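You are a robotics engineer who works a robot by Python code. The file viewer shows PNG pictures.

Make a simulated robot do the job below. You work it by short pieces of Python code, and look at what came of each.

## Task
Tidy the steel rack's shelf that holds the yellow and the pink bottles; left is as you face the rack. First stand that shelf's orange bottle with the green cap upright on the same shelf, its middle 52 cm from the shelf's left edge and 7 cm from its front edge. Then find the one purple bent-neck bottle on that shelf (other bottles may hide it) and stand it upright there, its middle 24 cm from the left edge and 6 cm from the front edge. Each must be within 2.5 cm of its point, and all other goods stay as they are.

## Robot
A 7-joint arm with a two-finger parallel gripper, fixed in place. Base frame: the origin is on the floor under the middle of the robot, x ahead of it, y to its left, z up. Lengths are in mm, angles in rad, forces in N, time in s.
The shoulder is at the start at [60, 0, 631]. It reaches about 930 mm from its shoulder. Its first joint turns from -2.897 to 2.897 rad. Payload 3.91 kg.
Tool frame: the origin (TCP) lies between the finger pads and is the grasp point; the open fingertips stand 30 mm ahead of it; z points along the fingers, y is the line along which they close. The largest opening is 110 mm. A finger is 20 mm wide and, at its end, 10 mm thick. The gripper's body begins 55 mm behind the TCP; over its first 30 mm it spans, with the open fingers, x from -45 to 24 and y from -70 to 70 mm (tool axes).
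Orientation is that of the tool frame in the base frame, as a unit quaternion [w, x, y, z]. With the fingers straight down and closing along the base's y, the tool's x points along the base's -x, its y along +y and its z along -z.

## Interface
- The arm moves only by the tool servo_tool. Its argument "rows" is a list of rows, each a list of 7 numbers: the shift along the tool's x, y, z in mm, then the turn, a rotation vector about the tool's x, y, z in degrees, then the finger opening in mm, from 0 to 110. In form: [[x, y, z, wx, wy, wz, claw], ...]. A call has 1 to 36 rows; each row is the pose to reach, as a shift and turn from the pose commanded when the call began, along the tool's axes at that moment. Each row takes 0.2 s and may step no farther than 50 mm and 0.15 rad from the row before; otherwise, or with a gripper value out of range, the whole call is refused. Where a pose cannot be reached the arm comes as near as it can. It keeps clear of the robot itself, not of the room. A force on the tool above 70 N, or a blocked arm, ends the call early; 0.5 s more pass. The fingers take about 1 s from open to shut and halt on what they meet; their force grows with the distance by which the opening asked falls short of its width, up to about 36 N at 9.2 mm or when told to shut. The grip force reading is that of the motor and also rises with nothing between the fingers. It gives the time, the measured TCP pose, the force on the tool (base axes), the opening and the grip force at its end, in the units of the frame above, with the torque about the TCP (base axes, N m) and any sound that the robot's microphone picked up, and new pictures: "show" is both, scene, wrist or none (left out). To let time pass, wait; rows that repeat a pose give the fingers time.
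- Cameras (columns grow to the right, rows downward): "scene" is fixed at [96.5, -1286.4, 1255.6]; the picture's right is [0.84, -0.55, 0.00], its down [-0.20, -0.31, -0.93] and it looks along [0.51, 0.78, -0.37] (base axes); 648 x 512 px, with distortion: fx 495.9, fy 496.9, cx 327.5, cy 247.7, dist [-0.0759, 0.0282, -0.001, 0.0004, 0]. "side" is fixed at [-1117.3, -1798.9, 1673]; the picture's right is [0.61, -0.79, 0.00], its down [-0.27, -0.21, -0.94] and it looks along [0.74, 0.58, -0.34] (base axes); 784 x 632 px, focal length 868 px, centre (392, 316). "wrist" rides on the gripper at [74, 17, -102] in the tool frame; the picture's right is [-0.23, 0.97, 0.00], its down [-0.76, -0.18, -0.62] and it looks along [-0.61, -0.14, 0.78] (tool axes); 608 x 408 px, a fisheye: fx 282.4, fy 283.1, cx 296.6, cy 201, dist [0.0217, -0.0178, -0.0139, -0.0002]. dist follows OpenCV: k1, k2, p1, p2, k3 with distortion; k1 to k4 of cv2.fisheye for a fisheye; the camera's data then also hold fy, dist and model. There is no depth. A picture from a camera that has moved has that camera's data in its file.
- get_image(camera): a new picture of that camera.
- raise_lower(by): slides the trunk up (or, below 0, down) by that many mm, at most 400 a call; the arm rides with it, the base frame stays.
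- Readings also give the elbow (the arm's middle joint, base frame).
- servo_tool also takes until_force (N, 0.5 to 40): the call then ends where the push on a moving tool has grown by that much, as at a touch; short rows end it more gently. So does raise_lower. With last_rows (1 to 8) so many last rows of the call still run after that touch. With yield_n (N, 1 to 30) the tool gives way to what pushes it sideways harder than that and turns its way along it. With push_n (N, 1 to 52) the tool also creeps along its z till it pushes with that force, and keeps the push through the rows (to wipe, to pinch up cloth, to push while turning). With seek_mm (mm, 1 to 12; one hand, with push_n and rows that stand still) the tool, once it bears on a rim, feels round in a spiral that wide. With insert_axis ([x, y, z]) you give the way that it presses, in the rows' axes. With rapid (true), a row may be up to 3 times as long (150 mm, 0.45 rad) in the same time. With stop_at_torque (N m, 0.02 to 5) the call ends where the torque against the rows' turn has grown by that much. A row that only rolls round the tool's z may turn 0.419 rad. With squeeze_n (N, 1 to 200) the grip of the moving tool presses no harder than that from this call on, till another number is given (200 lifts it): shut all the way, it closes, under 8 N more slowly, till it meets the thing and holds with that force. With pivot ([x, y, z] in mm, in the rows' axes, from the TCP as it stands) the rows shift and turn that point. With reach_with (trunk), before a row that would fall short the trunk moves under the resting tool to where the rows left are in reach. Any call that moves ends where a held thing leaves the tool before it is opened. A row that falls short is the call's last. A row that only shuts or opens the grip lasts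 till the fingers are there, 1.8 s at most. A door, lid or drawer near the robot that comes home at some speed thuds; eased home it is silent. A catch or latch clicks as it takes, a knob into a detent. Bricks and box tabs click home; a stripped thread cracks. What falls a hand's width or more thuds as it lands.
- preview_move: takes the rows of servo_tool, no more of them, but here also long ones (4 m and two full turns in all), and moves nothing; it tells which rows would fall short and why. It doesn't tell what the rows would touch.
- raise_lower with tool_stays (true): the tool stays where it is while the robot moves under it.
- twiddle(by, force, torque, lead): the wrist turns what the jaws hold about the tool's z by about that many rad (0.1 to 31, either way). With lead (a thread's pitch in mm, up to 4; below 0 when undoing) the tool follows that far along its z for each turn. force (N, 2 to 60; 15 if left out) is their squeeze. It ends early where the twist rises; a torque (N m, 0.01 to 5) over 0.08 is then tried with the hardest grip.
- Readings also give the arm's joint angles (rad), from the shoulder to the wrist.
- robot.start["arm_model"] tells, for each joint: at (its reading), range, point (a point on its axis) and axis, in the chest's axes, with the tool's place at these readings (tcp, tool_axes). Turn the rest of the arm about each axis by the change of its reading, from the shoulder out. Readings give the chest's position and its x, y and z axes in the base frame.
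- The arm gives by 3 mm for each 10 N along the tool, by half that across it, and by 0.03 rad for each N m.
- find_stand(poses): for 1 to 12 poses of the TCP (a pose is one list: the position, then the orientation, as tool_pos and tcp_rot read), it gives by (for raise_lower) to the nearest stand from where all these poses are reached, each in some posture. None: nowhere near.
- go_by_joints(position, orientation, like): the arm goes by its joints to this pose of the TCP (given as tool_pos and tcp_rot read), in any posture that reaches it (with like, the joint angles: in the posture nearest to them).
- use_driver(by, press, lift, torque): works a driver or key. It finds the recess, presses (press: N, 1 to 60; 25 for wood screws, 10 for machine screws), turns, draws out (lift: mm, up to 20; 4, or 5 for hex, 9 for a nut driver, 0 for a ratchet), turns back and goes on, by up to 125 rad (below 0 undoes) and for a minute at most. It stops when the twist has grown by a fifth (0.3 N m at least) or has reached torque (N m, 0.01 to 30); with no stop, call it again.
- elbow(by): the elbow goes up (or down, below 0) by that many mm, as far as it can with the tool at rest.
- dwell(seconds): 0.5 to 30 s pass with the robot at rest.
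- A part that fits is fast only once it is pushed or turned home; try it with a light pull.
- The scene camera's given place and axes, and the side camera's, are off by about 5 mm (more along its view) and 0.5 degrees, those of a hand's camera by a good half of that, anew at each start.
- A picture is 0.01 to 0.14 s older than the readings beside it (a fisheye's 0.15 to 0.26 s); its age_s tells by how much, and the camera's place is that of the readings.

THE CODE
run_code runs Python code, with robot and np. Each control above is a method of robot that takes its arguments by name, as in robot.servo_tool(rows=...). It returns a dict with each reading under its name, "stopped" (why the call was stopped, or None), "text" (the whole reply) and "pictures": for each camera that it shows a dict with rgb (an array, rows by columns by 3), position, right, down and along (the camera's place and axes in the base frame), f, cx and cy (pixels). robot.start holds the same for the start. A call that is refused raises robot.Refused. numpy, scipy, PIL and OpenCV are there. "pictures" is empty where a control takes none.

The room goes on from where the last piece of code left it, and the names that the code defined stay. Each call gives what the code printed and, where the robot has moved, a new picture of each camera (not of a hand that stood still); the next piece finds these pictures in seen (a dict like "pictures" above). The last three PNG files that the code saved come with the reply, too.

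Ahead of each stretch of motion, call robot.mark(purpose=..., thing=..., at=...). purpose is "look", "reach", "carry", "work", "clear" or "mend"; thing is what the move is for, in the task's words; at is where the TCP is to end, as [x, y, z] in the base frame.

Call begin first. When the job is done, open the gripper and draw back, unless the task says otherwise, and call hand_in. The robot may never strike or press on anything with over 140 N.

Request:
begin()

```text
The code runs in /workdir/runs/start0.
time: 0.0
tool_pos: [361.2, -162.5, 980.8]
tcp_rot: [0.0, 0.0, 1.0, -0.001]
wrist_force: [-1.4, 0.0, 0.9]
moment: [-0.04, 0.01, -0.03]
width: 110.0
grasp_force: 0.0
joint angles: [-0.482, 0.035, -1.028, 1.114, 0.033, 2.011, -0.532]
elbow: [103.3, -14.6, 1004.1]
trunk travel left (down, up): [-186.0, 4.0]
chest position: [1.3, -0.4, 630.5]
chest axes: [[1.0, -0.0002, -0.0009], [0.0002, 1.0, -0.0004], [0.0009, 0.0004, 1.0]]
at 0 s; pictures: scene, wrist, side
```

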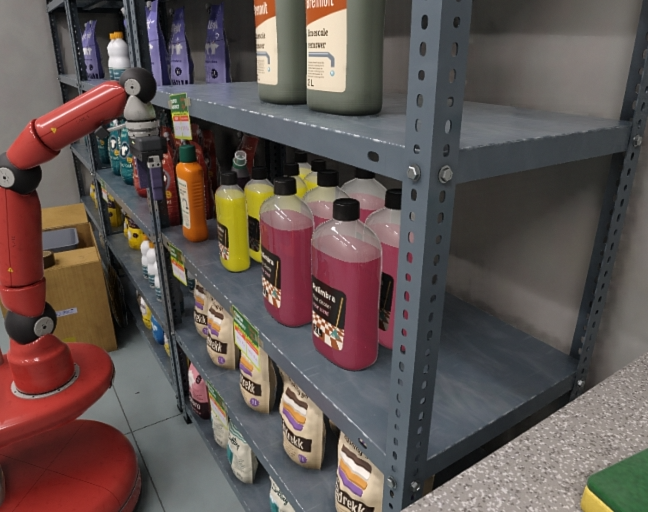

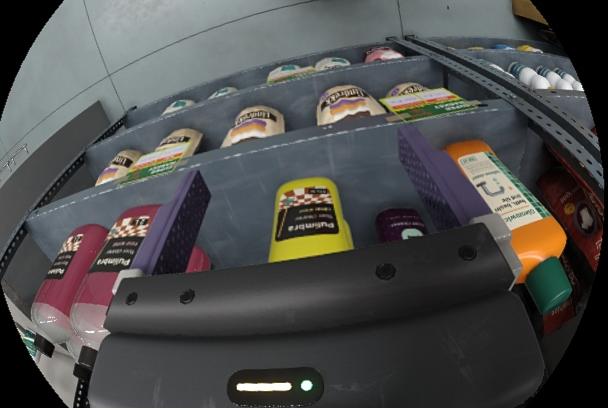

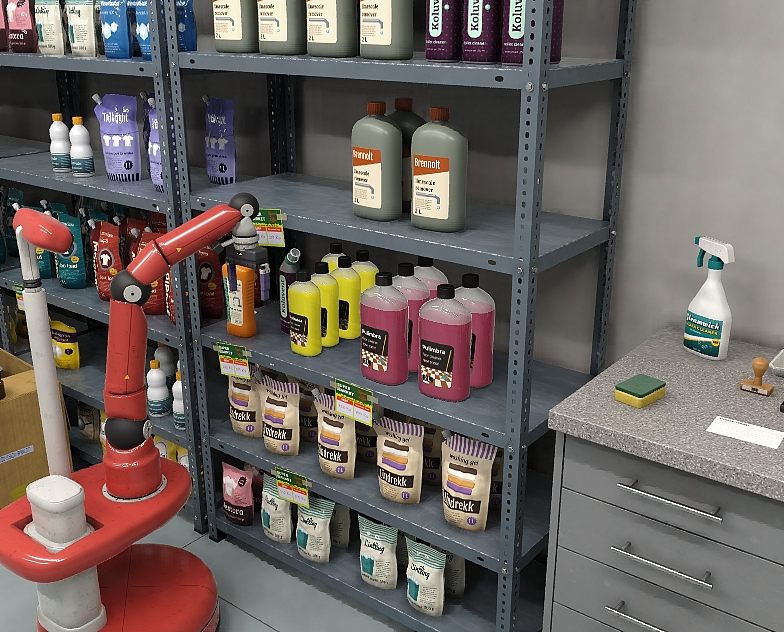

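```python
import cv2, pprint
from PIL import Image
S=robot.start
print({k:v for k,v in S.items() if k not in('pictures',)})
P0=S['pictures']
for k,p in P0.items():
    print(k,{a:b for a,b in p.items() if a!='rgb'})
def crop(p,box,s,name):
    im=Image.fromarray(p['rgb']).crop(box)
    im=im.resize((im.width*s,im.height*s),Image.BICUBIC); im.save(name)
crop(P0['scene'],(130,70,450,400),4,'a.png')
crop(P0['side'],(170,170,570,470),3,'b.png')
crop(P0['wrist'],(0,0,608,408),2,'c.png')
```

```text
{'stopped': None, 'text': 'time: 0.0\ntool_pos: [361.2, -162.5, 980.8]\ntcp_rot: [0.0, 0.0, 1.0, -0.001]\nwrist_force: [-1.4, 0.0, 0.9]\nmoment: [-0.04, 0.01, -0.03]\nwidth: 110.0\ngrasp_force: 0.0\njoint angles: [-0.482, 0.035, -1.028, 1.114, 0.033, 2.011, -0.532]\nelbow: [103.3, -14.6, 1004.1]\ntrunk travel left (down, up): [-186.0, 4.0]\nchest position: [1.3, -0.4, 630.5]\nchest axes: [[1.0, -0.0002, -0.0009], [0.0002, 1.0, -0.0004], [0.0009, 0.0004, 1.0]]', 'time': 0.0, 'tool_pos': [361.2, -162.5, 980.8], 'tcp_rot': [0.0, 0.0, 1.0, -0.001], 'wrist_force': [-1.4, 0.0, 0.9], 'moment': [-0.04, 0.01, -0.03], 'width': 110.0, 'grasp_force': 0.0, 'joint angles': [-0.482, 0.035, -1.028, 1.114, 0.033, 2.011, -0.532], 'elbow': [103.3, -14.6, 1004.1], 'trunk travel left (down, up)': [-186.0, 4.0], 'chest position': [1.3, -0.4, 630.5], 'chest axes': [[1.0, -0.0002, -0.0009], [0.0002, 1.0, -0.0004], [0.0009, 0.0004, 1.0]], 'arm_model': {'at': [-0.48171, 0.03473, -1.02835, 1.11317, 0.03281, 2.00992, -0.53233], 'range': [[-2.86234, 2.86234], [-1.46608, 2.05949], [-2.56563, 2.56563], [0.03491, 2.56563], [-2.86234, 2.86234], [-2.00713, 2.00713], [-3.00197, 3.00197]], 'point': [[59.6, -0.2, -167.2], [59.4, -0.3, 0.3], [62.8, 1.5, 112.5], [103.1, -14.2, 373.8], [175.9, -55.7, 455.3], [359.1, -163.7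, 555.4], [359.1, -163.7, 485.4]], 'axis': [[0.0009, 0.0004, -1.0], [-0.4633, 0.8862, 0.0], [0.0298, 0.0156, 0.9994], [0.5194, 0.854, -0.0289], [0.7793, -0.4596, 0.4261], [0.5077, 0.8615, 0.0007], [0.0012, 0.0001, -1.0]], 'slides': [False, False, False, False, False, False, False], 'tcp': [359.3, -163.7, 350.4], 'tool_axes': [[-1.0, 0.0002, -0.0012], [0.0002, 1.0, 0.0001], [0.0012, 0.0001, -1.0]]}}
scene {'position': array([   96.5, -1286.4,  1255.6]), 'right': array([ 0.8365, -0.5479,  0.    ]), 'down': array([-0.2041, -0.3115, -0.9281]), 'along': array([ 0.5085,  0.7764, -0.3724]), 'f': 495.9, 'cx': 327.5, 'cy': 247.7, 'fy': 496.9, 'dist': array([-0.0759,  0.0282, -0.001 ,  0.0004,  0.    ]), 'model': 'radial', 'age_s': 0.051}
wrist {'position': array([ 287.7, -146.5, 1082.7]), 'right': array([ 2.271e-01,  9.739e-01, -3.000e-04]), 'down': array([ 0.7619, -0.1775,  0.6229]), 'along': array([ 0.6066, -0.1417, -0.7823]), 'f': 282.4, 'cx': 296.6, 'cy': 201.0, 'fy': 283.1, 'dist': array([ 0.0217, -0.0178, -0.0139, -0.0002]), 'model': 'fisheye', 'age_s': 0.168}
side {'position': array([-1117.3, -1798.9,  1673. ]), 'right': array([ 0.6131, -0.79  ,  0.    ]), 'down': array([-0.2665, -0.2068, -0.9414]), 'along': array([ 0.7437,  0.5771, -0.3373]), 'f': 868.2, 'cx': 392.0, 'cy': 316.0, 'age_s': 0.064}
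at 0 s; pictures: a.png, b.png, c.png
```

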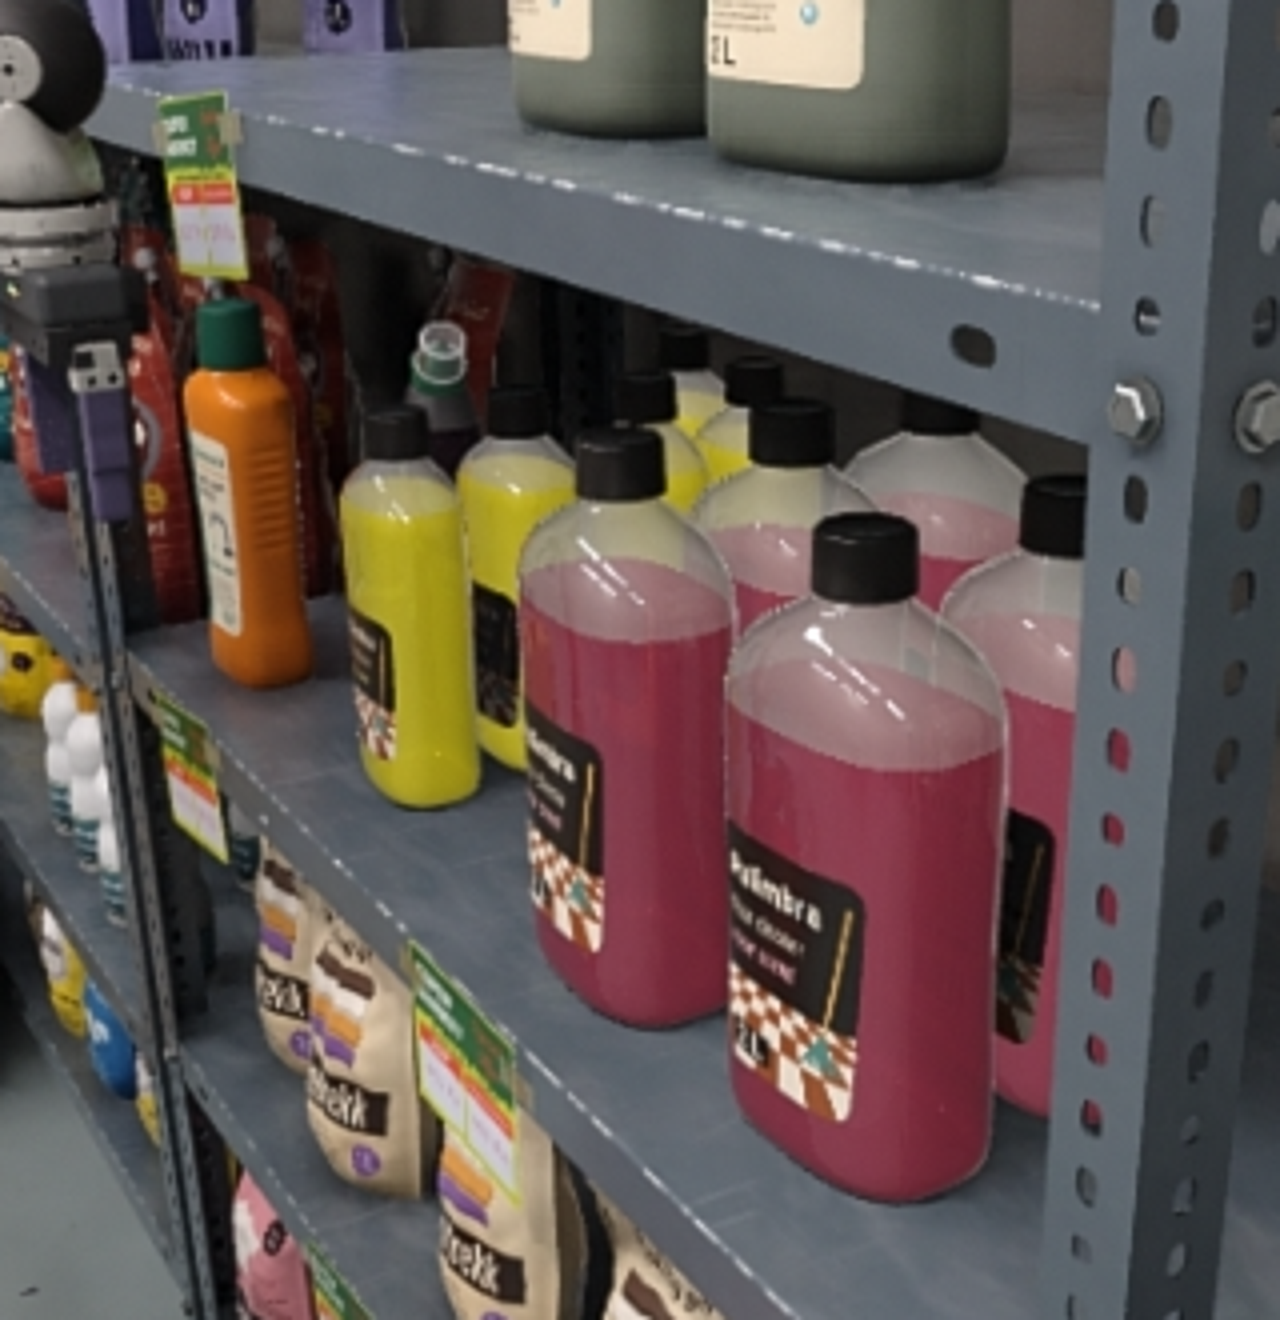

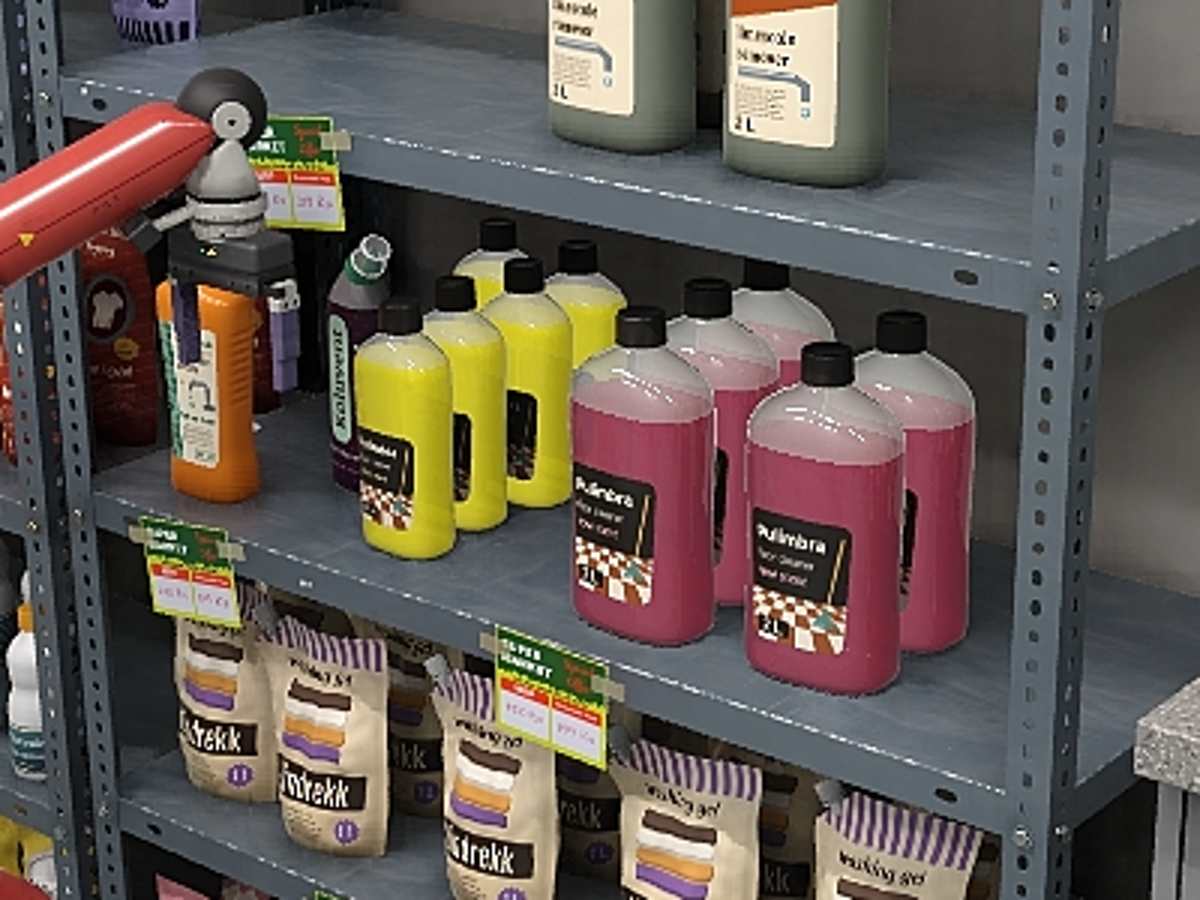

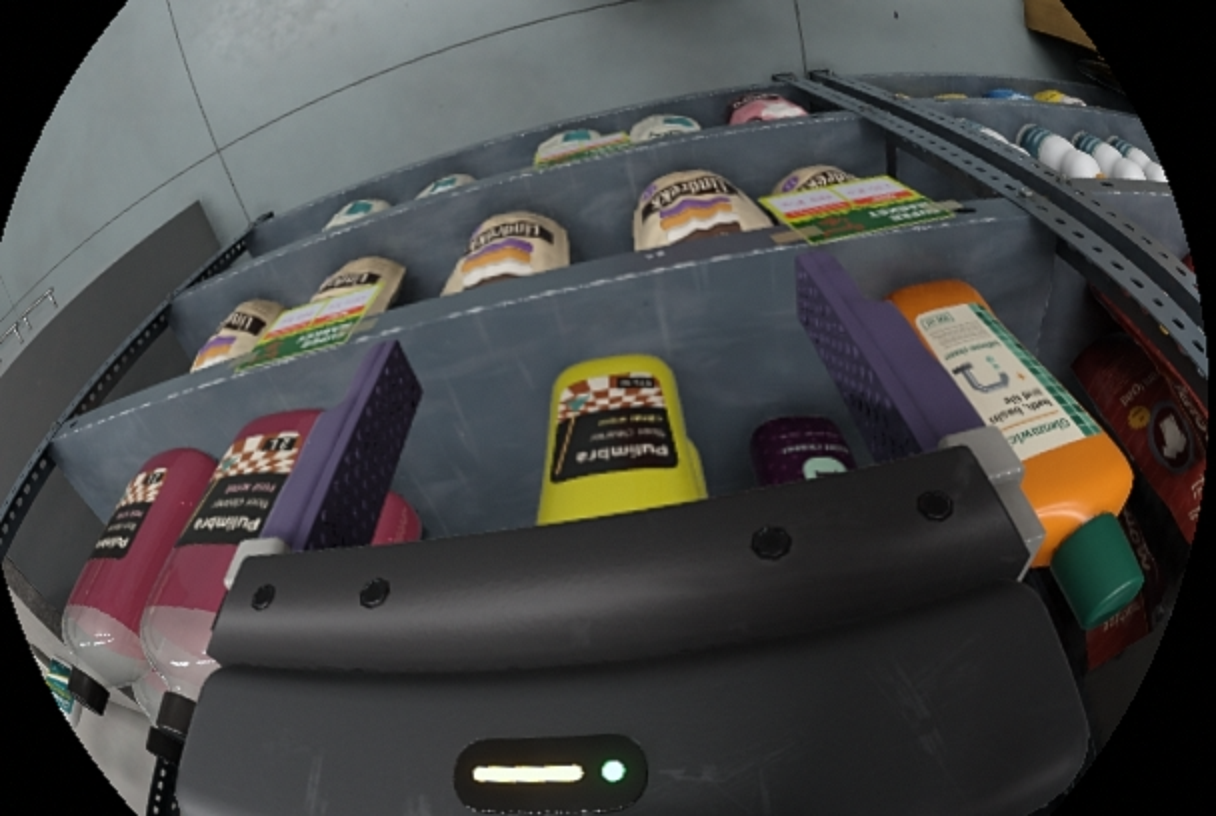

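```python
from scipy.spatial.transform import Rotation as Rot
from scipy.optimize import least_squares
from PIL import ImageDraw
np.set_printoptions(precision=2,suppress=True,linewidth=160)
def Rm(p):
    R=np.array([p['right'],p['down'],p['along']],float)
    u,s,vt=np.linalg.svd(R); return u@vt
def Km(p): return np.array([[p['f'],0,p['cx']],[0,p.get('fy',p['f']),p['cy']],[0,0,1.]])
def proj(p,X):
    X=np.atleast_2d(np.array(X,float)); C=(X-p['position'])@Rm(p).T
    m=p.get('model')
    if m=='fisheye':
        r=np.hypot(C[:,0],C[:,1]); th=np.arctan2(r,C[:,2]); k=p['dist']
        td=th*(1+k[0]*th**2+k[1]*th**4+k[2]*th**6+k[3]*th**8)
        x=C[:,0]/np.maximum(r,1e-9)*td; y=C[:,1]/np.maximum(r,1e-9)*td
    else:
        x=C[:,0]/C[:,2]; y=C[:,1]/C[:,2]
        if m=='radial':
            k1,k2,p1,p2,k3=p['dist']; r2=x*x+y*y; g=1+k1*r2+k2*r2**2+k3*r2**3
            x,y=x*g+2*p1*x*y+p2*(r2+2*x*x), y*g+p1*(r2+2*y*y)+2*p2*x*y
    return np.c_[x*p['f']+p['cx'],y*p.get('fy',p['f'])+p['cy']]
def ray(p,uv):
    uv=np.array(uv,float).reshape(1,1,2); m=p.get('model')
    if m=='fisheye':
        x=(uv[0,0,0]-p['cx'])/p['f']; y=(uv[0,0,1]-p['cy'])/p['fy']; td=np.hypot(x,y); th=td;k=p['dist']
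        for i in range(30):
            f=th*(1+k[0]*th**2+k[1]*th**4+k[2]*th**6+k[3]*th**8)-td
            th-=f/(1+3*k[0]*th**2+5*k[1]*th**4+7*k[2]*th**6+9*k[3]*th**8)
        d=np.array([x/td*np.sin(th),y/td*np.sin(th),np.cos(th)])
    else:
        n=cv2.undistortPoints(uv,Km(p),np.array(p.get('dist',np.zeros(5)),float)).ravel(); d=np.array([n[0],n[1],1.])
    d=Rm(p).T@d; return d/np.linalg.norm(d)
def tri(obs):
    A=np.zeros((3,3));b=np.zeros(3)
    for p,uv in obs:
        d=ray(p,uv);M=np.eye(3)-np.outer(d,d);A+=M;b+=M@p['position']
    X=np.linalg.solve(A,b)
    r=least_squares(lambda X:np.concatenate([proj(p,X)[0]-uv for p,uv in obs]),X)
    return r.x,r.fun
def onplane(p,uv,z,ax=2):
    d=ray(p,uv);t=(z-p['position'][ax])/d[ax];return p['position']+t*d
def avg(cam,n=8):
    ps=[robot.get_image(camera=cam)['pictures'][cam] for i in range(n)]
    p=dict(ps[-1]);p['rgb']=np.mean([q['rgb'] for q in ps],0).round().astype(np.uint8);return p
def gcrop(p,box,s,name=None,step=10,gam=1.0,pts=None,lines=None):
    a=(255*(p['rgb']/255.)**gam).astype(np.uint8)
    im=Image.fromarray(a).crop(box); im=im.resize((im.width*s,im.height*s),Image.BICUBIC)
    d=ImageDraw.Draw(im)
    T=lambda u,v:((u-box[0]+.5)*s,(v-box[1]+.5)*s)
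    for u in range((box[0]//step+1)*step,box[2],step):
        x=T(u,0)[0]; d.line([(x,0),(x,8)],fill=(255,255,0)); d.text((x-8,10),str(u),fill=(255,255,0))
        for v in range((box[1]//step+1)*step,box[3],step):
            y=T(0,v)[1]; d.point([(x,y),(x+1,y),(x,y+1),(x-1,y),(x,y-1)],fill=(0,255,255))
    for v in range((box[1]//step+1)*step,box[3],step):
        y=T(0,v)[1]; d.line([(0,y),(8,y)],fill=(255,255,0)); d.text((10,y-5),str(v),fill=(255,255,0))
    if pts is not None:
        for u,v in proj(p,pts):
            x,y=T(u,v); d.ellipse([x-3,y-3,x+3,y+3],outline=(255,0,0))
    if lines is not None:
        for L in lines:
            d.line([T(u,v) for u,v in proj(p,L)],fill=(0,255,0))
    if name: im.save(name)
    return im
def mont(ims,name):
    W=sum(i.width for i in ims);H=max(i.height for i in ims);M=Image.new('RGB',(W,H));x=0
    for i in ims: M.paste(i,(x,0));x+=i.width
    M.save(name)
A0={c:avg(c) for c in('scene','side','wrist')}
mont([gcrop(A0['scene'],(140,190,220,290),8,gam=.7),gcrop(A0['side'],(175,290,255,390),8,gam=.7)],'a.png')
mont([gcrop(A0['scene'],(365,412,445,512),8,gam=.7),gcrop(A0['side'],(480,390,560,490),8,gam=.7)],'b.png')
mont([gcrop(A0['wrist'],(460,60,560,160),7,gam=.7),gcrop(A0['wrist'],(0,170,100,270),7,gam=.7)],'c.png')
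```

```text
at 0 s; pictures: a.png, b.png, c.png
```

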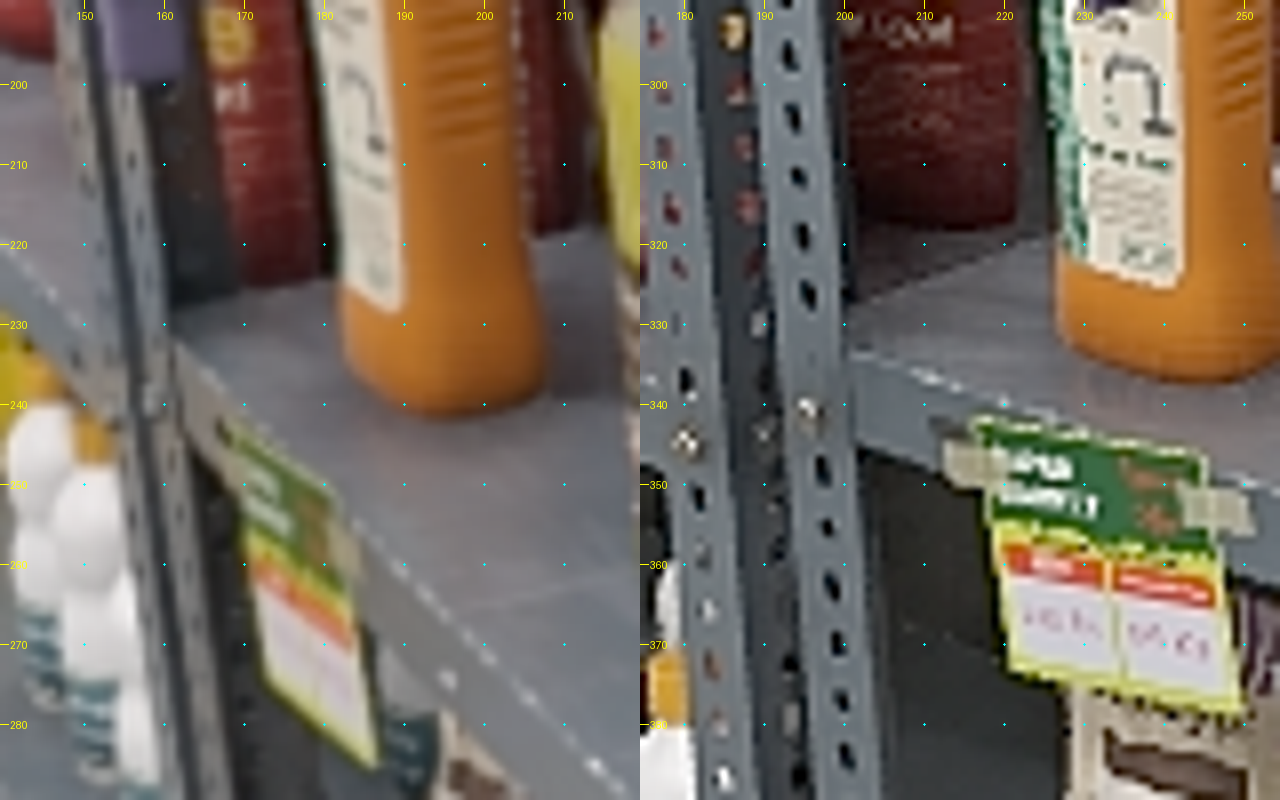

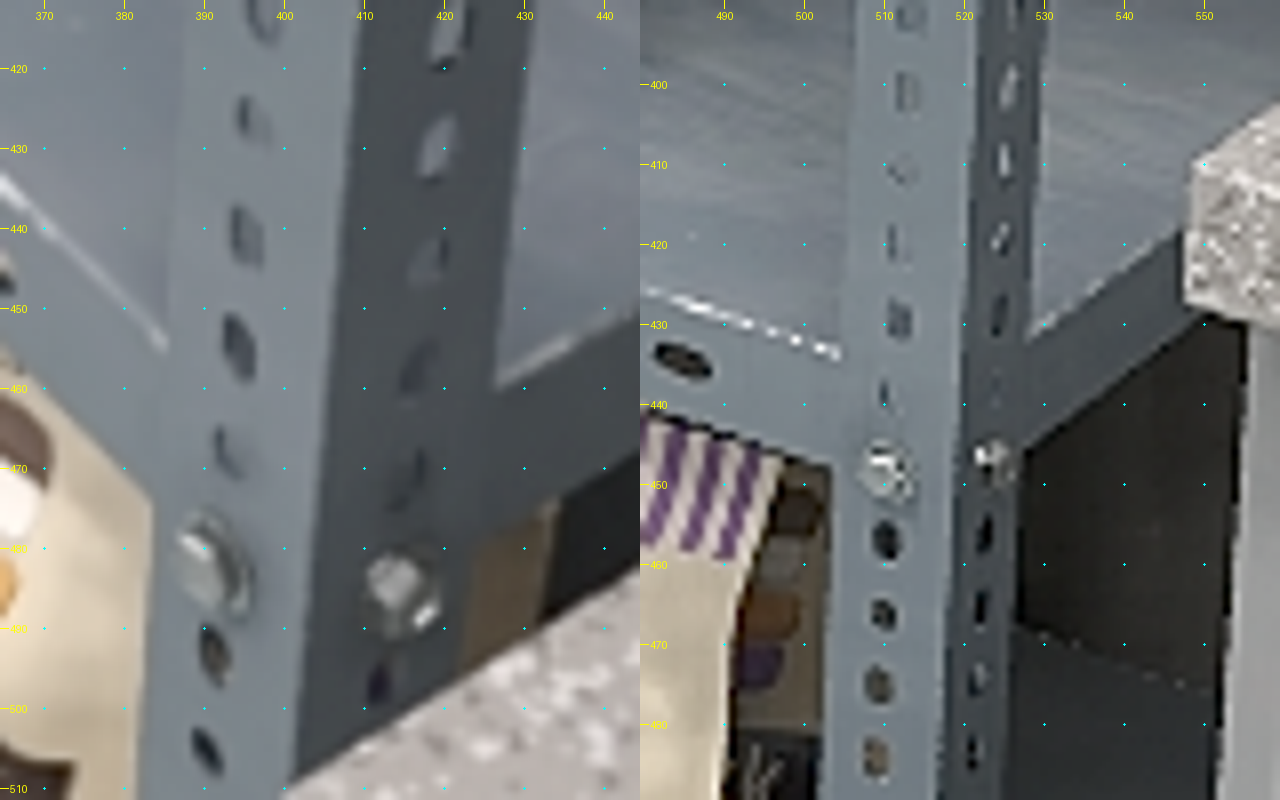

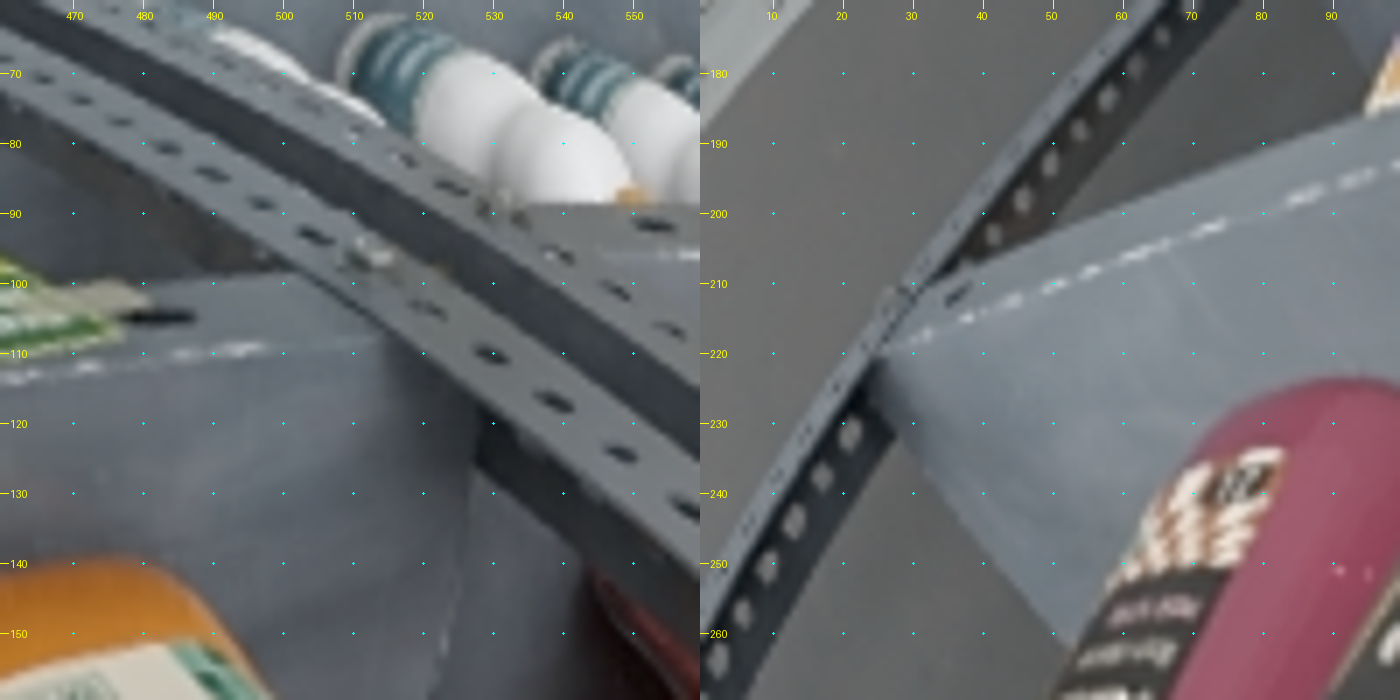

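```python
sc,sd,w0=A0['scene'],A0['side'],A0['wrist']
F={
'boltL':[(sc,(159.5,238.5)),(sd,(195.5,341.2)),(w0,(512.3,95.5))],
'boltR':[(sc,(390.5,482)),(sd,(510.3,448.5)),(w0,(26.5,212.5))],
'boltR2':[(sc,(414.8,485)),(sd,(523.6,447.2))],
'edgeL':[(sc,(161.5,232)),(sd,(200.3,333.3)),(w0,(514,108))],
'edgeR':[(sc,(385.3,455.3)),(sd,(504.7,433.8)),(w0,(25.5,220.5))],
'tag1bl':[(sc,(173,274)),(sd,(220.6,373.2))],
'tag1br':[(sc,(186.6,285.8)),(sd,(250,379))],
}
for k,o in F.items(): print(k,*tri(o))
mont([gcrop(sc,(160,80,320,290),5,gam=.7)],'a.png')
mont([gcrop(sd,(210,195,390,370),6,gam=.7)],'b.png')
mont([gcrop(w0,(360,70,600,330),5,gam=.7,step=20)],'c.png')
```

```text
boltL [437.53 159.91 725.05] [ 1.12 -0.   -1.43 -0.9  -0.64 -0.18]
boltR [ 443.   -920.52  714.48] [ 2.84 -0.29 -3.75  0.47 -1.88 -1.51]
boltR2 [ 454.29 -951.75  728.09] [ 1.11  1.01 -2.35 -1.39]
edgeL [445.51 143.4  751.63] [ 2.2  -0.68 -1.19 -0.82 -0.46 -0.92]
edgeR [ 449.74 -899.69  742.25] [ 3.15 -0.52 -3.95  0.65 -2.07 -1.78]
tag1bl [431.53  42.9  652.21] [ 0.03  0.44 -0.09 -0.44]
tag1br [432.07 -82.41 666.71] [ 0.02  0.23 -0.06 -0.24]
at 0 s; pictures: a.png, b.png, c.png
```

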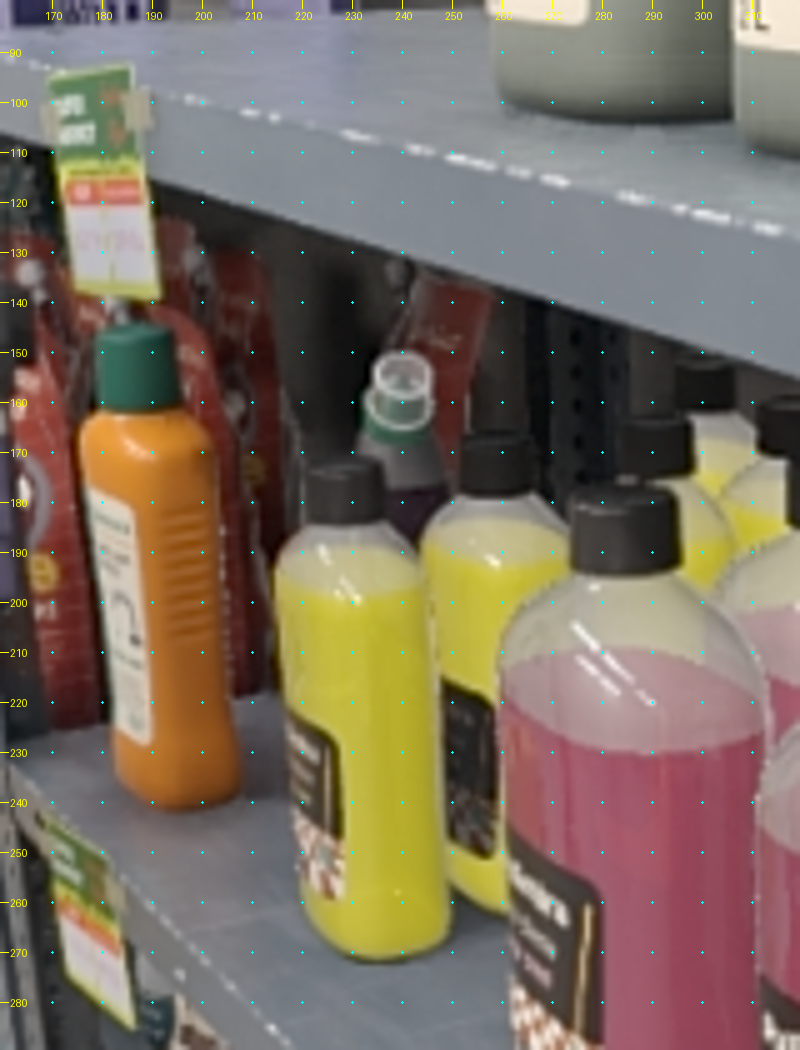

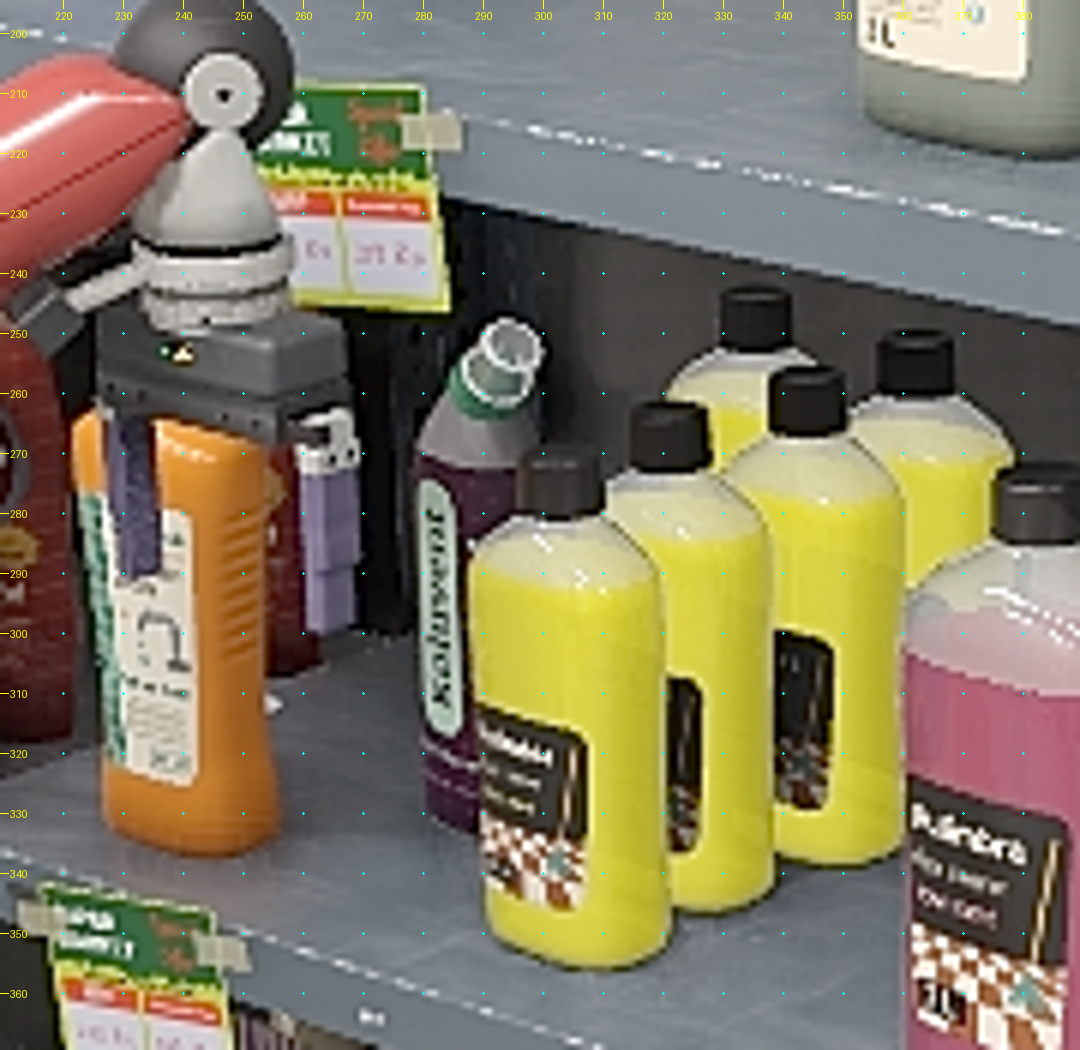

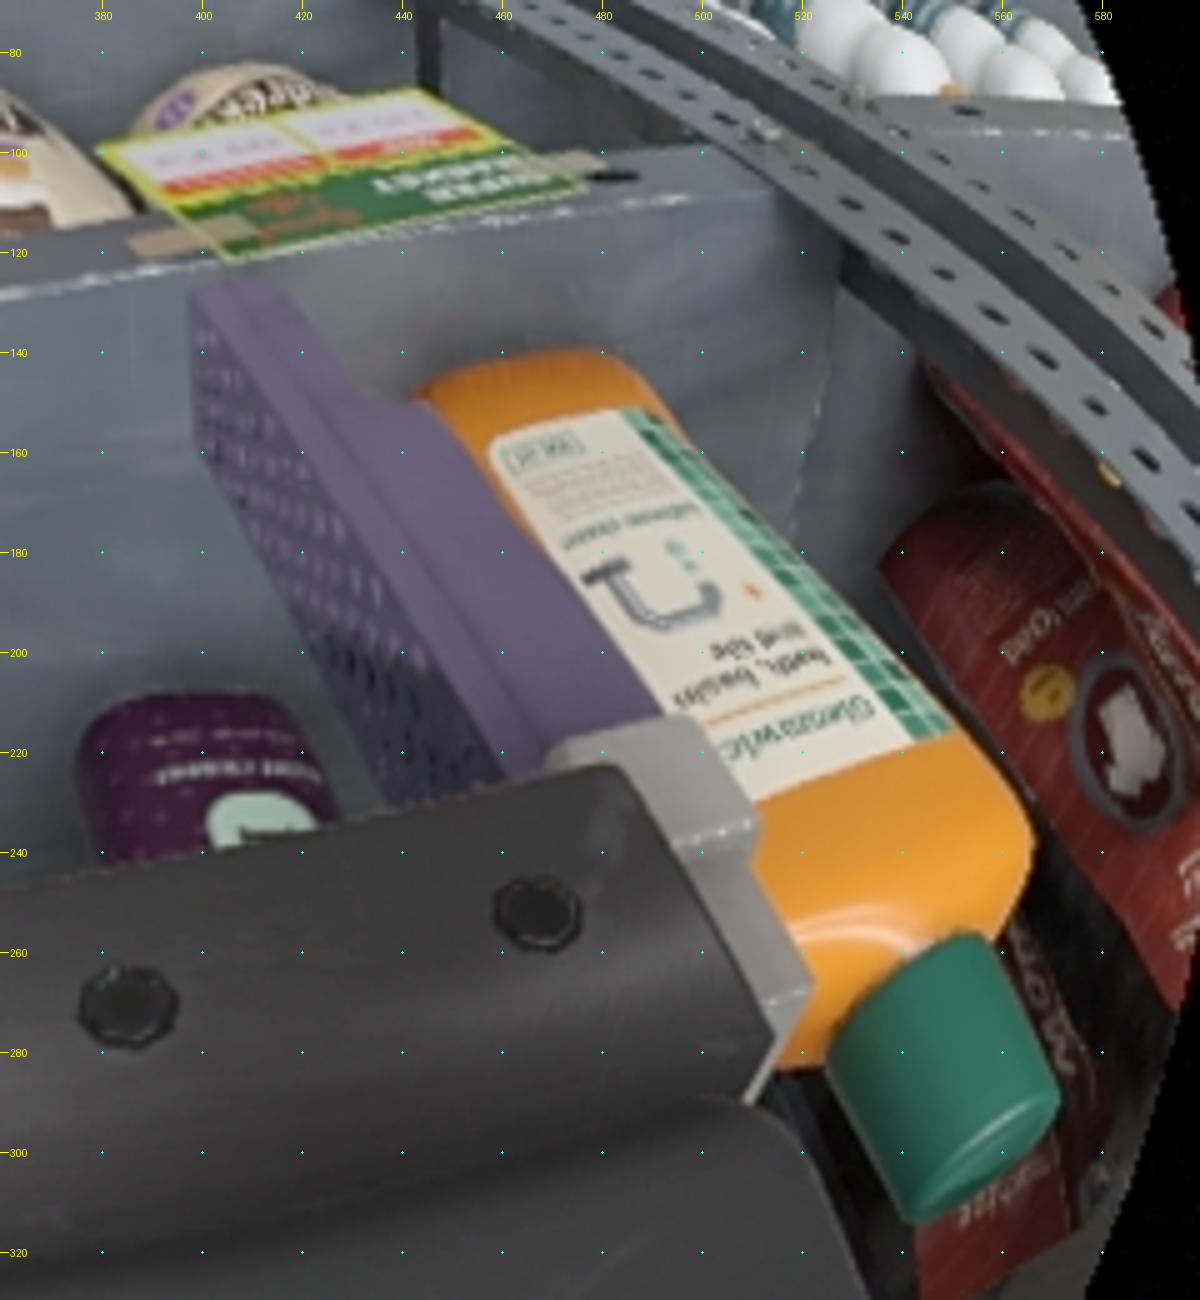

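```python
mont([gcrop(sc,(110,60,200,210),7,gam=.7),gcrop(sd,(200,180,290,310),8,gam=.7)],'a.png')
mont([gcrop(sc,(220,290,280,400),7,gam=.7),gcrop(sd,(320,365,390,440),7,gam=.7),gcrop(w0,(105,130,205,195),6,gam=.7)],'b.png')
mont([gcrop(sc,(260,135,460,235),4,gam=.7),gcrop(sd,(365,240,545,320),4,gam=.7)],'c.png')
```

```text
at 0 s; pictures: a.png, b.png, c.png
```

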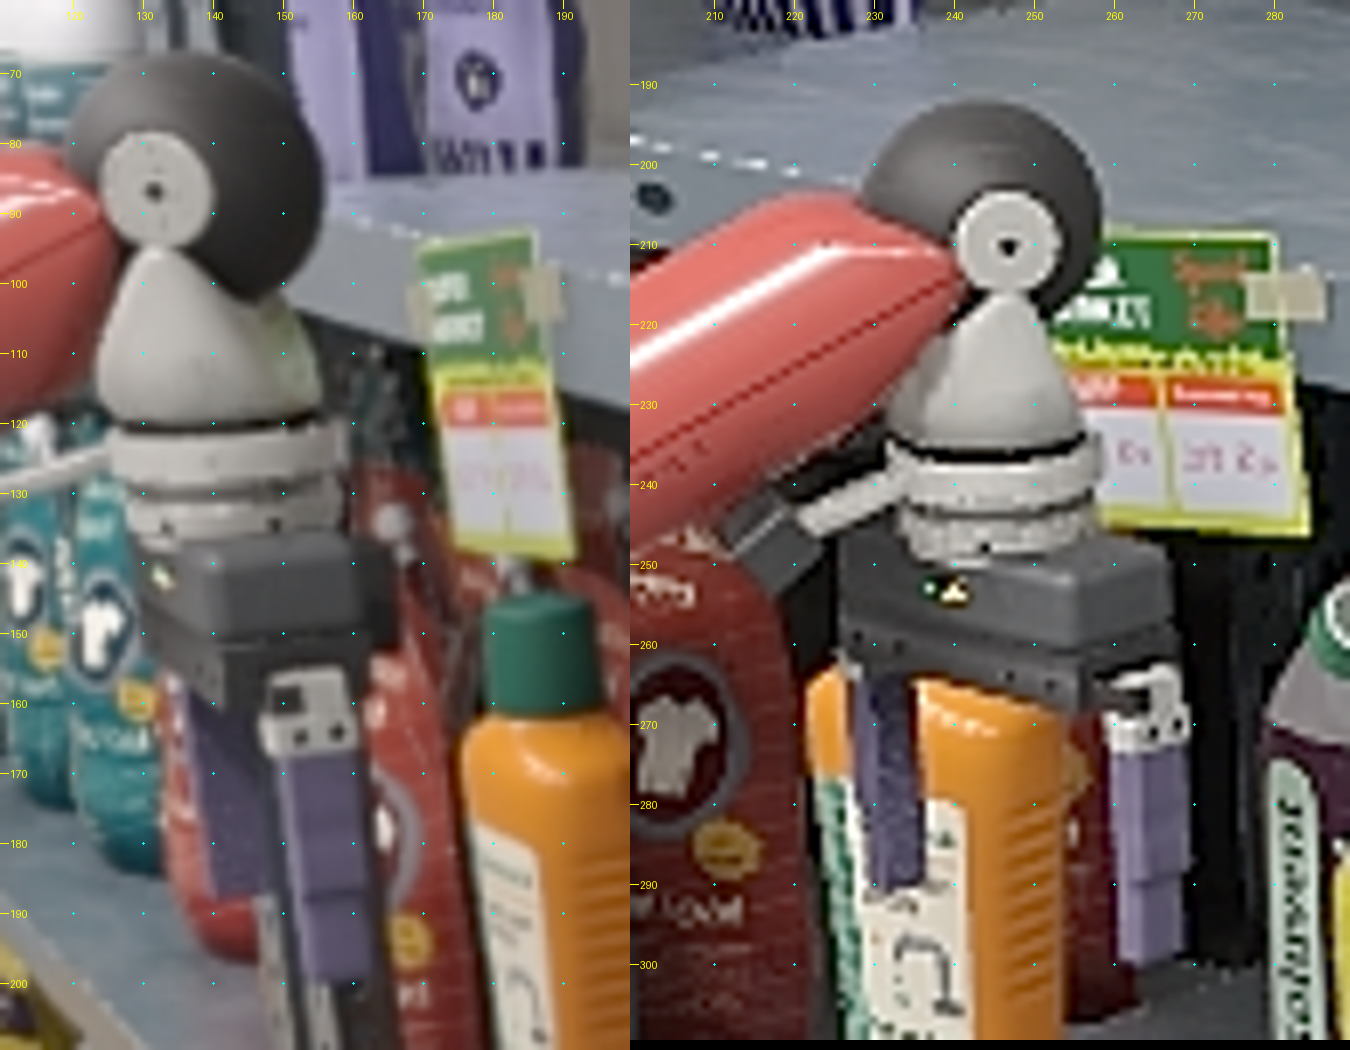

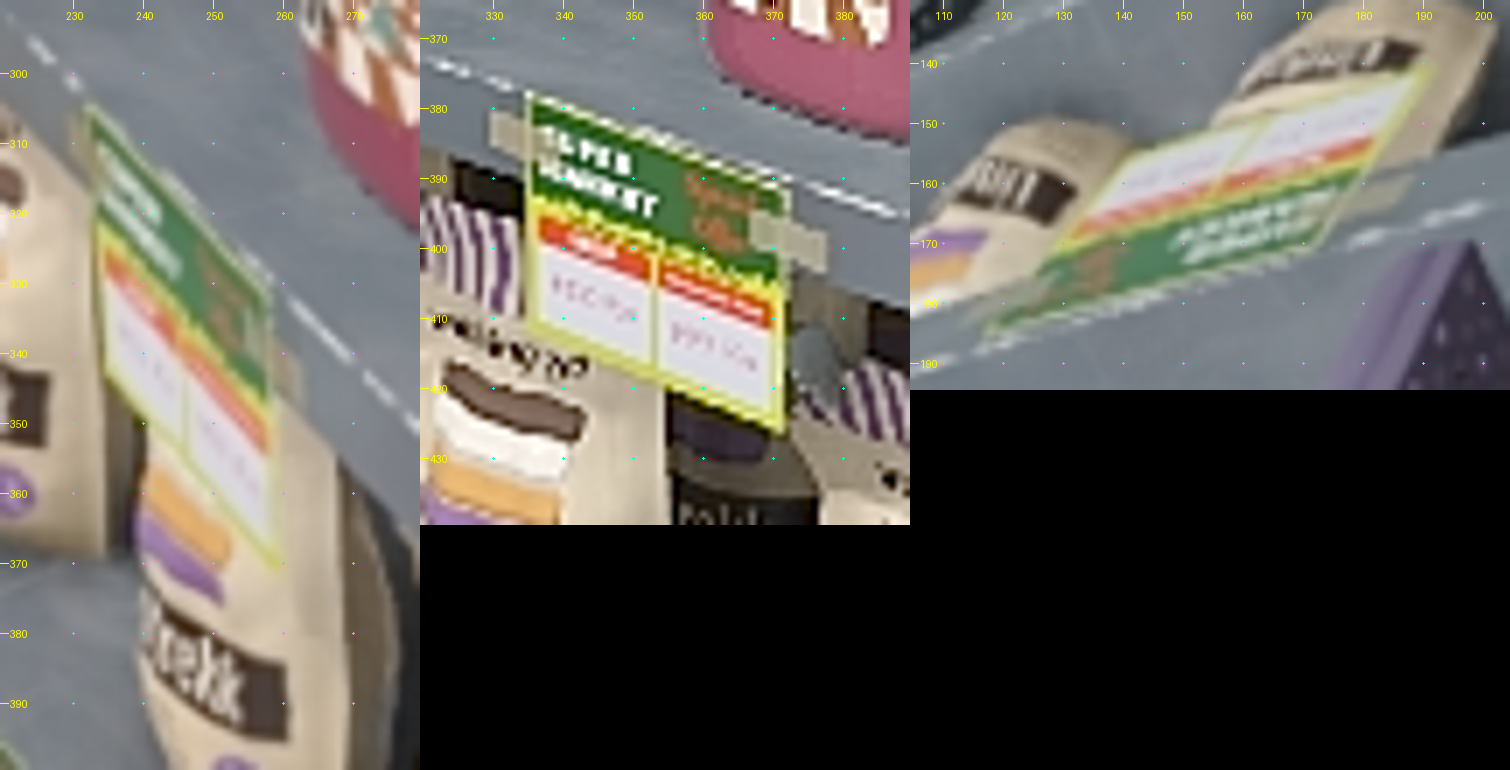

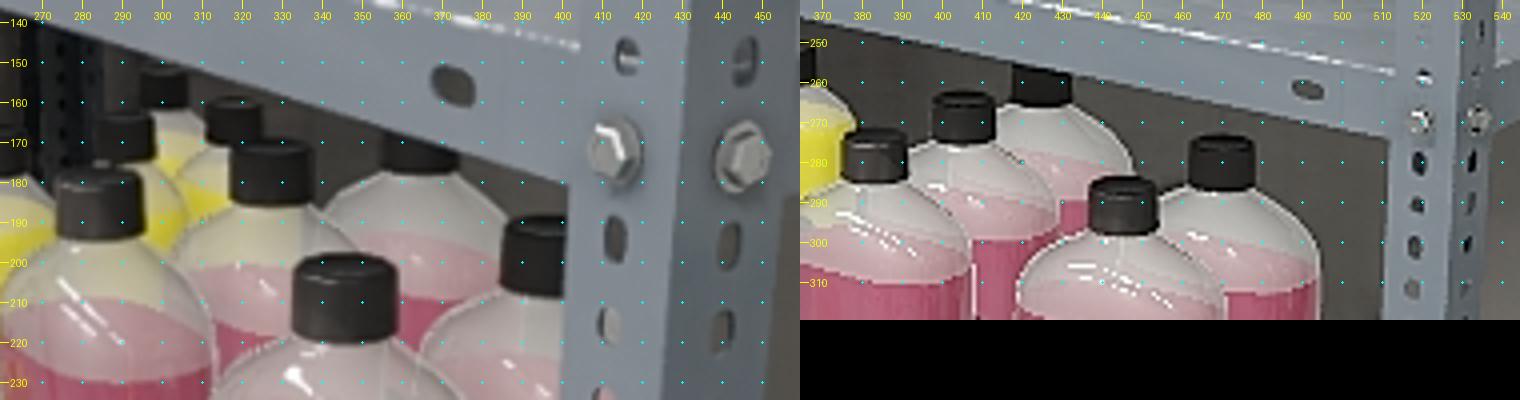

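```python
cams={'sc':sc,'sd':sd,'w0':w0}
O={
'boltL':{'sd':(195.5,341.2),'w0':(512.3,95.5)},
'boltR':{'sc':(390.5,482),'sd':(510.3,448.5),'w0':(26.5,212.5)},
'boltR2':{'sc':(414.8,485),'sd':(523.6,447.2)},
'edgeL':{'sc':(161.8,232.3),'sd':(200.3,333.3),'w0':(514,108)},
'edgeR':{'sc':(385.3,455.3),'sd':(504.7,433.8),'w0':(25.5,220.5)},
'tag1bl':{'sc':(173,274),'sd':(220.6,373.2),'w0':(443.5,86.8)},
'tag1br':{'sc':(186.6,285.8),'sd':(250,379),'w0':(378,98.2)},
'tag1tr':{'sc':(181.3,250.3),'sd':(245.2,346),'w0':(405,122.2)},
'tag1tl':{'sd':(216,341.3),'w0':(478,107)},
'tag2tl':{'sc':(231.8,304),'sd':(334.8,377.8),'w0':(172.3,170.5)},
'tag2tr':{'sc':(258.3,331.5),'sd':(372.3,391.3),'w0':(116,186)},
'tag2bl':{'sc':(234.3,343),'sd':(334.8,411.7),'w0':(191.8,140.3)},
'tag2br':{'sc':(259.7,371.5),'sd':(371.6,426.8),'w0':(140,154.5)},
'tag3tr':{'sc':(186,92.3),'sd':(280.2,208.5)},
'tag3br':{'sc':(192,139.5),'sd':(284.5,246.5)},
'wristdot':{'sc':(131.6,86.8),'sd':(246.7,210.2)},
'boltU':{'sc':(412.5,172),'sd':(519.3,269.8)},
'boltU2':{'sc':(446,174),'sd':(534.2,269.3)},
'slotU':{'sc':(372.7,156),'sd':(491.2,261.8)},
'edgeU':{'sc':(404.3,146),'sd':(513,257.4)},
'pink1':{'sc':(284.3,185.3),'sd':(383,278.3)},
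'pink2':{'sc':(345.7,209),'sd':(445.3,290.8)},
'pink3':{'sc':(327,177.3),'sd':(405.3,268.6)},
'yel1':{'sc':(228.5,177.7),'sd':(302.8,274.7)},
'yel2':{'sc':(258.7,172.3),'sd':(321.2,267.2)},
'yel3':{'sc':(290.7,168.5),'sd':(344,261.3)},
'yel4':{'sc':(317.8,164.5),'sd':(362,255)},
'yel5':{'sc':(300.5,156.3),'sd':(335.5,247.5)},
'purtip':{'sc':(240,154.5),'sd':(294.8,252.3)},
'fingR':{'sc':(157.5,199.8),'sd':(265.3,299.8)},
'fingL':{'sd':(233.2,290.7)},
'wc':{'sc':(137.3,85),'sd':(243.3,207.3)},
}
known={'fingR':([361.2,-162.5-64,950.8],1.5),'fingL':([361.2,-162.5+55,950.8],1.5),'wc':([361.2,-162.5,980.8+205],2.)}
def adj(p,x):
    q=dict(p);R=Rot.from_rotvec(x[3:6]).as_matrix()
    q['position']=p['position']+x[:3]
    for k in('right','down','along'): q[k]=R@p[k]
    return q
names=list(O)
X0=[]
for n in names:
    X0.append(known[n][0] if n in known else tri([(cams[c],uv) for c,uv in O[n].items()])[0])
def res(x):
    cs={c:adj(cams[c],x[6*i:6*i+6]) for i,c in enumerate(cams)};r=[]
    for i,c in enumerate(cams):
        k=.6 if c[0]=='w' else 1
        r+=list(x[6*i:6*i+3]/(4*k))+list(x[6*i+3:6*i+6]/(np.radians(.4)*k))
    X=x[6*len(cams):].reshape(-1,3)
    for n,Xn in zip(names,X):
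        for c,uv in O[n].items(): r+=list((proj(cs[c],Xn)[0]-uv)/.5)
        if n in known: r+=list((Xn-known[n][0])/known[n][1])
    D=dict(zip(names,X))
    r+=[D['edgeL'][2]-D['edgeR'][2],D['boltL'][2]-D['boltR'][2],D['boltR2'][2]-D['boltR'][2]]+list(D['boltU'][:2]-D['boltR'][:2])+list(D['boltU2'][:2]-D['boltR2'][:2])
    return np.array(r)
r=least_squares(res,np.r_[np.zeros(18),np.ravel(X0)],loss='soft_l1',x_scale='jac')
print(r.cost)
C={c:adj(cams[c],r.x[6*i:6*i+6]) for i,c in enumerate(cams)}
for i,c in enumerate(cams): print(c,r.x[6*i:6*i+3],np.degrees(r.x[6*i+3:6*i+6]))
D=dict(zip(names,r.x[18:].reshape(-1,3)))
for n in names: print(n,D[n],[ (proj(C[c],D[n])[0]-uv).round(1).tolist() for c,uv in O[n].items()])
```

```text
12.194017160498948
sc [ 6.13 -0.34  0.52] [-0.26 -0.04 -0.17]
sd [-0.66  0.71  0.  ] [-0.03  0.09  0.14]
w0 [-0.14  0.1   0.55] [ 0.21 -0.13 -0.12]
boltL [446.61 177.68 709.76] [[0.1, 0.2], [0.1, -0.0]]
boltR [ 449.51 -919.85  709.62] [[-0.1, 0.0], [-0.1, -0.1], [0.0, -0.1]]
boltR2 [ 473.93 -941.97  709.47] [[-0.1, -0.1], [0.4, 0.1]]
edgeL [455.75 160.31 737.34] [[0.1, -0.2], [0.7, 0.0], [0.2, -0.3]]
edgeR [ 456.2  -898.97  737.51] [[0.3, -0.1], [-0.3, 0.1], [-0.1, -0.4]]
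tag1bl [452.55  80.48 629.08] [[-0.1, 0.1], [-0.1, -0.1], [-0.0, 0.1]]
tag1br [452.57 -47.04 643.72] [[-0.3, -0.1], [-0.3, 0.3], [-0.1, 0.4]]
tag1tr [453.43 -35.69 745.44] [[0.0, 0.1], [0.0, -0.2], [0.0, -0.0]]
tag1tl [452.94  91.26 729.  ] [[-0.1, -0.0], [-0.0, 0.0]]
tag2tl [ 453.59 -379.22  738.48] [[0.2, -0.1], [0.0, -0.0], [-0.0, -0.2]]
tag2tr [ 454.2  -506.71  734.54] [[-0.1, 0.0], [-0.1, 0.2], [0.0, 0.2]]
tag2bl [ 452.41 -377.88  638.87] [[0.2, -0.3], [0.2, 0.0], [-0.0, -0.4]]
tag2br [ 452.56 -503.8   633.86] [[-0.2, 1.5], [-0.3, -0.3], [0.1, 1.1]]
tag3tr [ 454.45 -201.74 1169.51] [[0.1, -0.3], [-0.1, 0.4]]
tag3br [ 455.24 -210.87 1069.36] [[0.0, -0.1], [-0.0, 0.2]]
wristdot [ 343.32 -195.98 1185.35] [[0.0, -0.0], [-0.0, 0.0]]
boltU [ 449.26 -919.64 1138.22] [[0.1, 0.0], [-0.0, -0.0]]
boltU2 [ 474.16 -942.14 1137.61] [[-0.1, 0.0], [0.1, -0.1]]
slotU [ 455.89 -845.32 1141.01] [[0.0, -0.0], [-0.0, 0.0]]
edgeU [ 452.88 -900.87 1161.47] [[-0.0, 0.0], [0.0, -0.0]]
pink1 [ 539.9  -475.33 1011.81] [[0.0, -0.0], [-0.0, 0.0]]
pink2 [ 551.92 -660.29 1011.99] [[0.0, -0.1], [0.0, 0.1]]
pink3 [ 640.13 -470.9  1012.96] [[0.0, -0.0], [-0.0, 0.1]]
yel1 [ 543.48 -188.49  966.31] [[0.0, -0.0], [-0.0, 0.1]]
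yel2 [ 627.45 -180.69  966.82] [[0.0, -0.0], [-0.0, 0.0]]
yel3 [ 711.56 -193.59  967.85] [[-0.0, 0.1], [0.0, -0.2]]
yel4 [ 793.87 -193.09  968.25] [[-0.0, 0.1], [0.0, -0.1]]
yel5 [812.42 -71.54 966.95] [[-0.0, 0.1], [0.0, -0.1]]
purtip [621.87 -83.84 995.56] [[-0.0, 0.0], [0.0, -0.0]]
fingR [ 360.87 -226.82  950.53] [[0.2, 0.1], [-0.2, -0.2]]
fingL [ 360.57 -106.95  950.82] [[0.3, -0.0]]
wc [ 362.38 -163.04 1185.74] [[-0.1, 0.3], [-0.0, -0.3]]
at 0 s; pictures: none, as the robot has not moved
```

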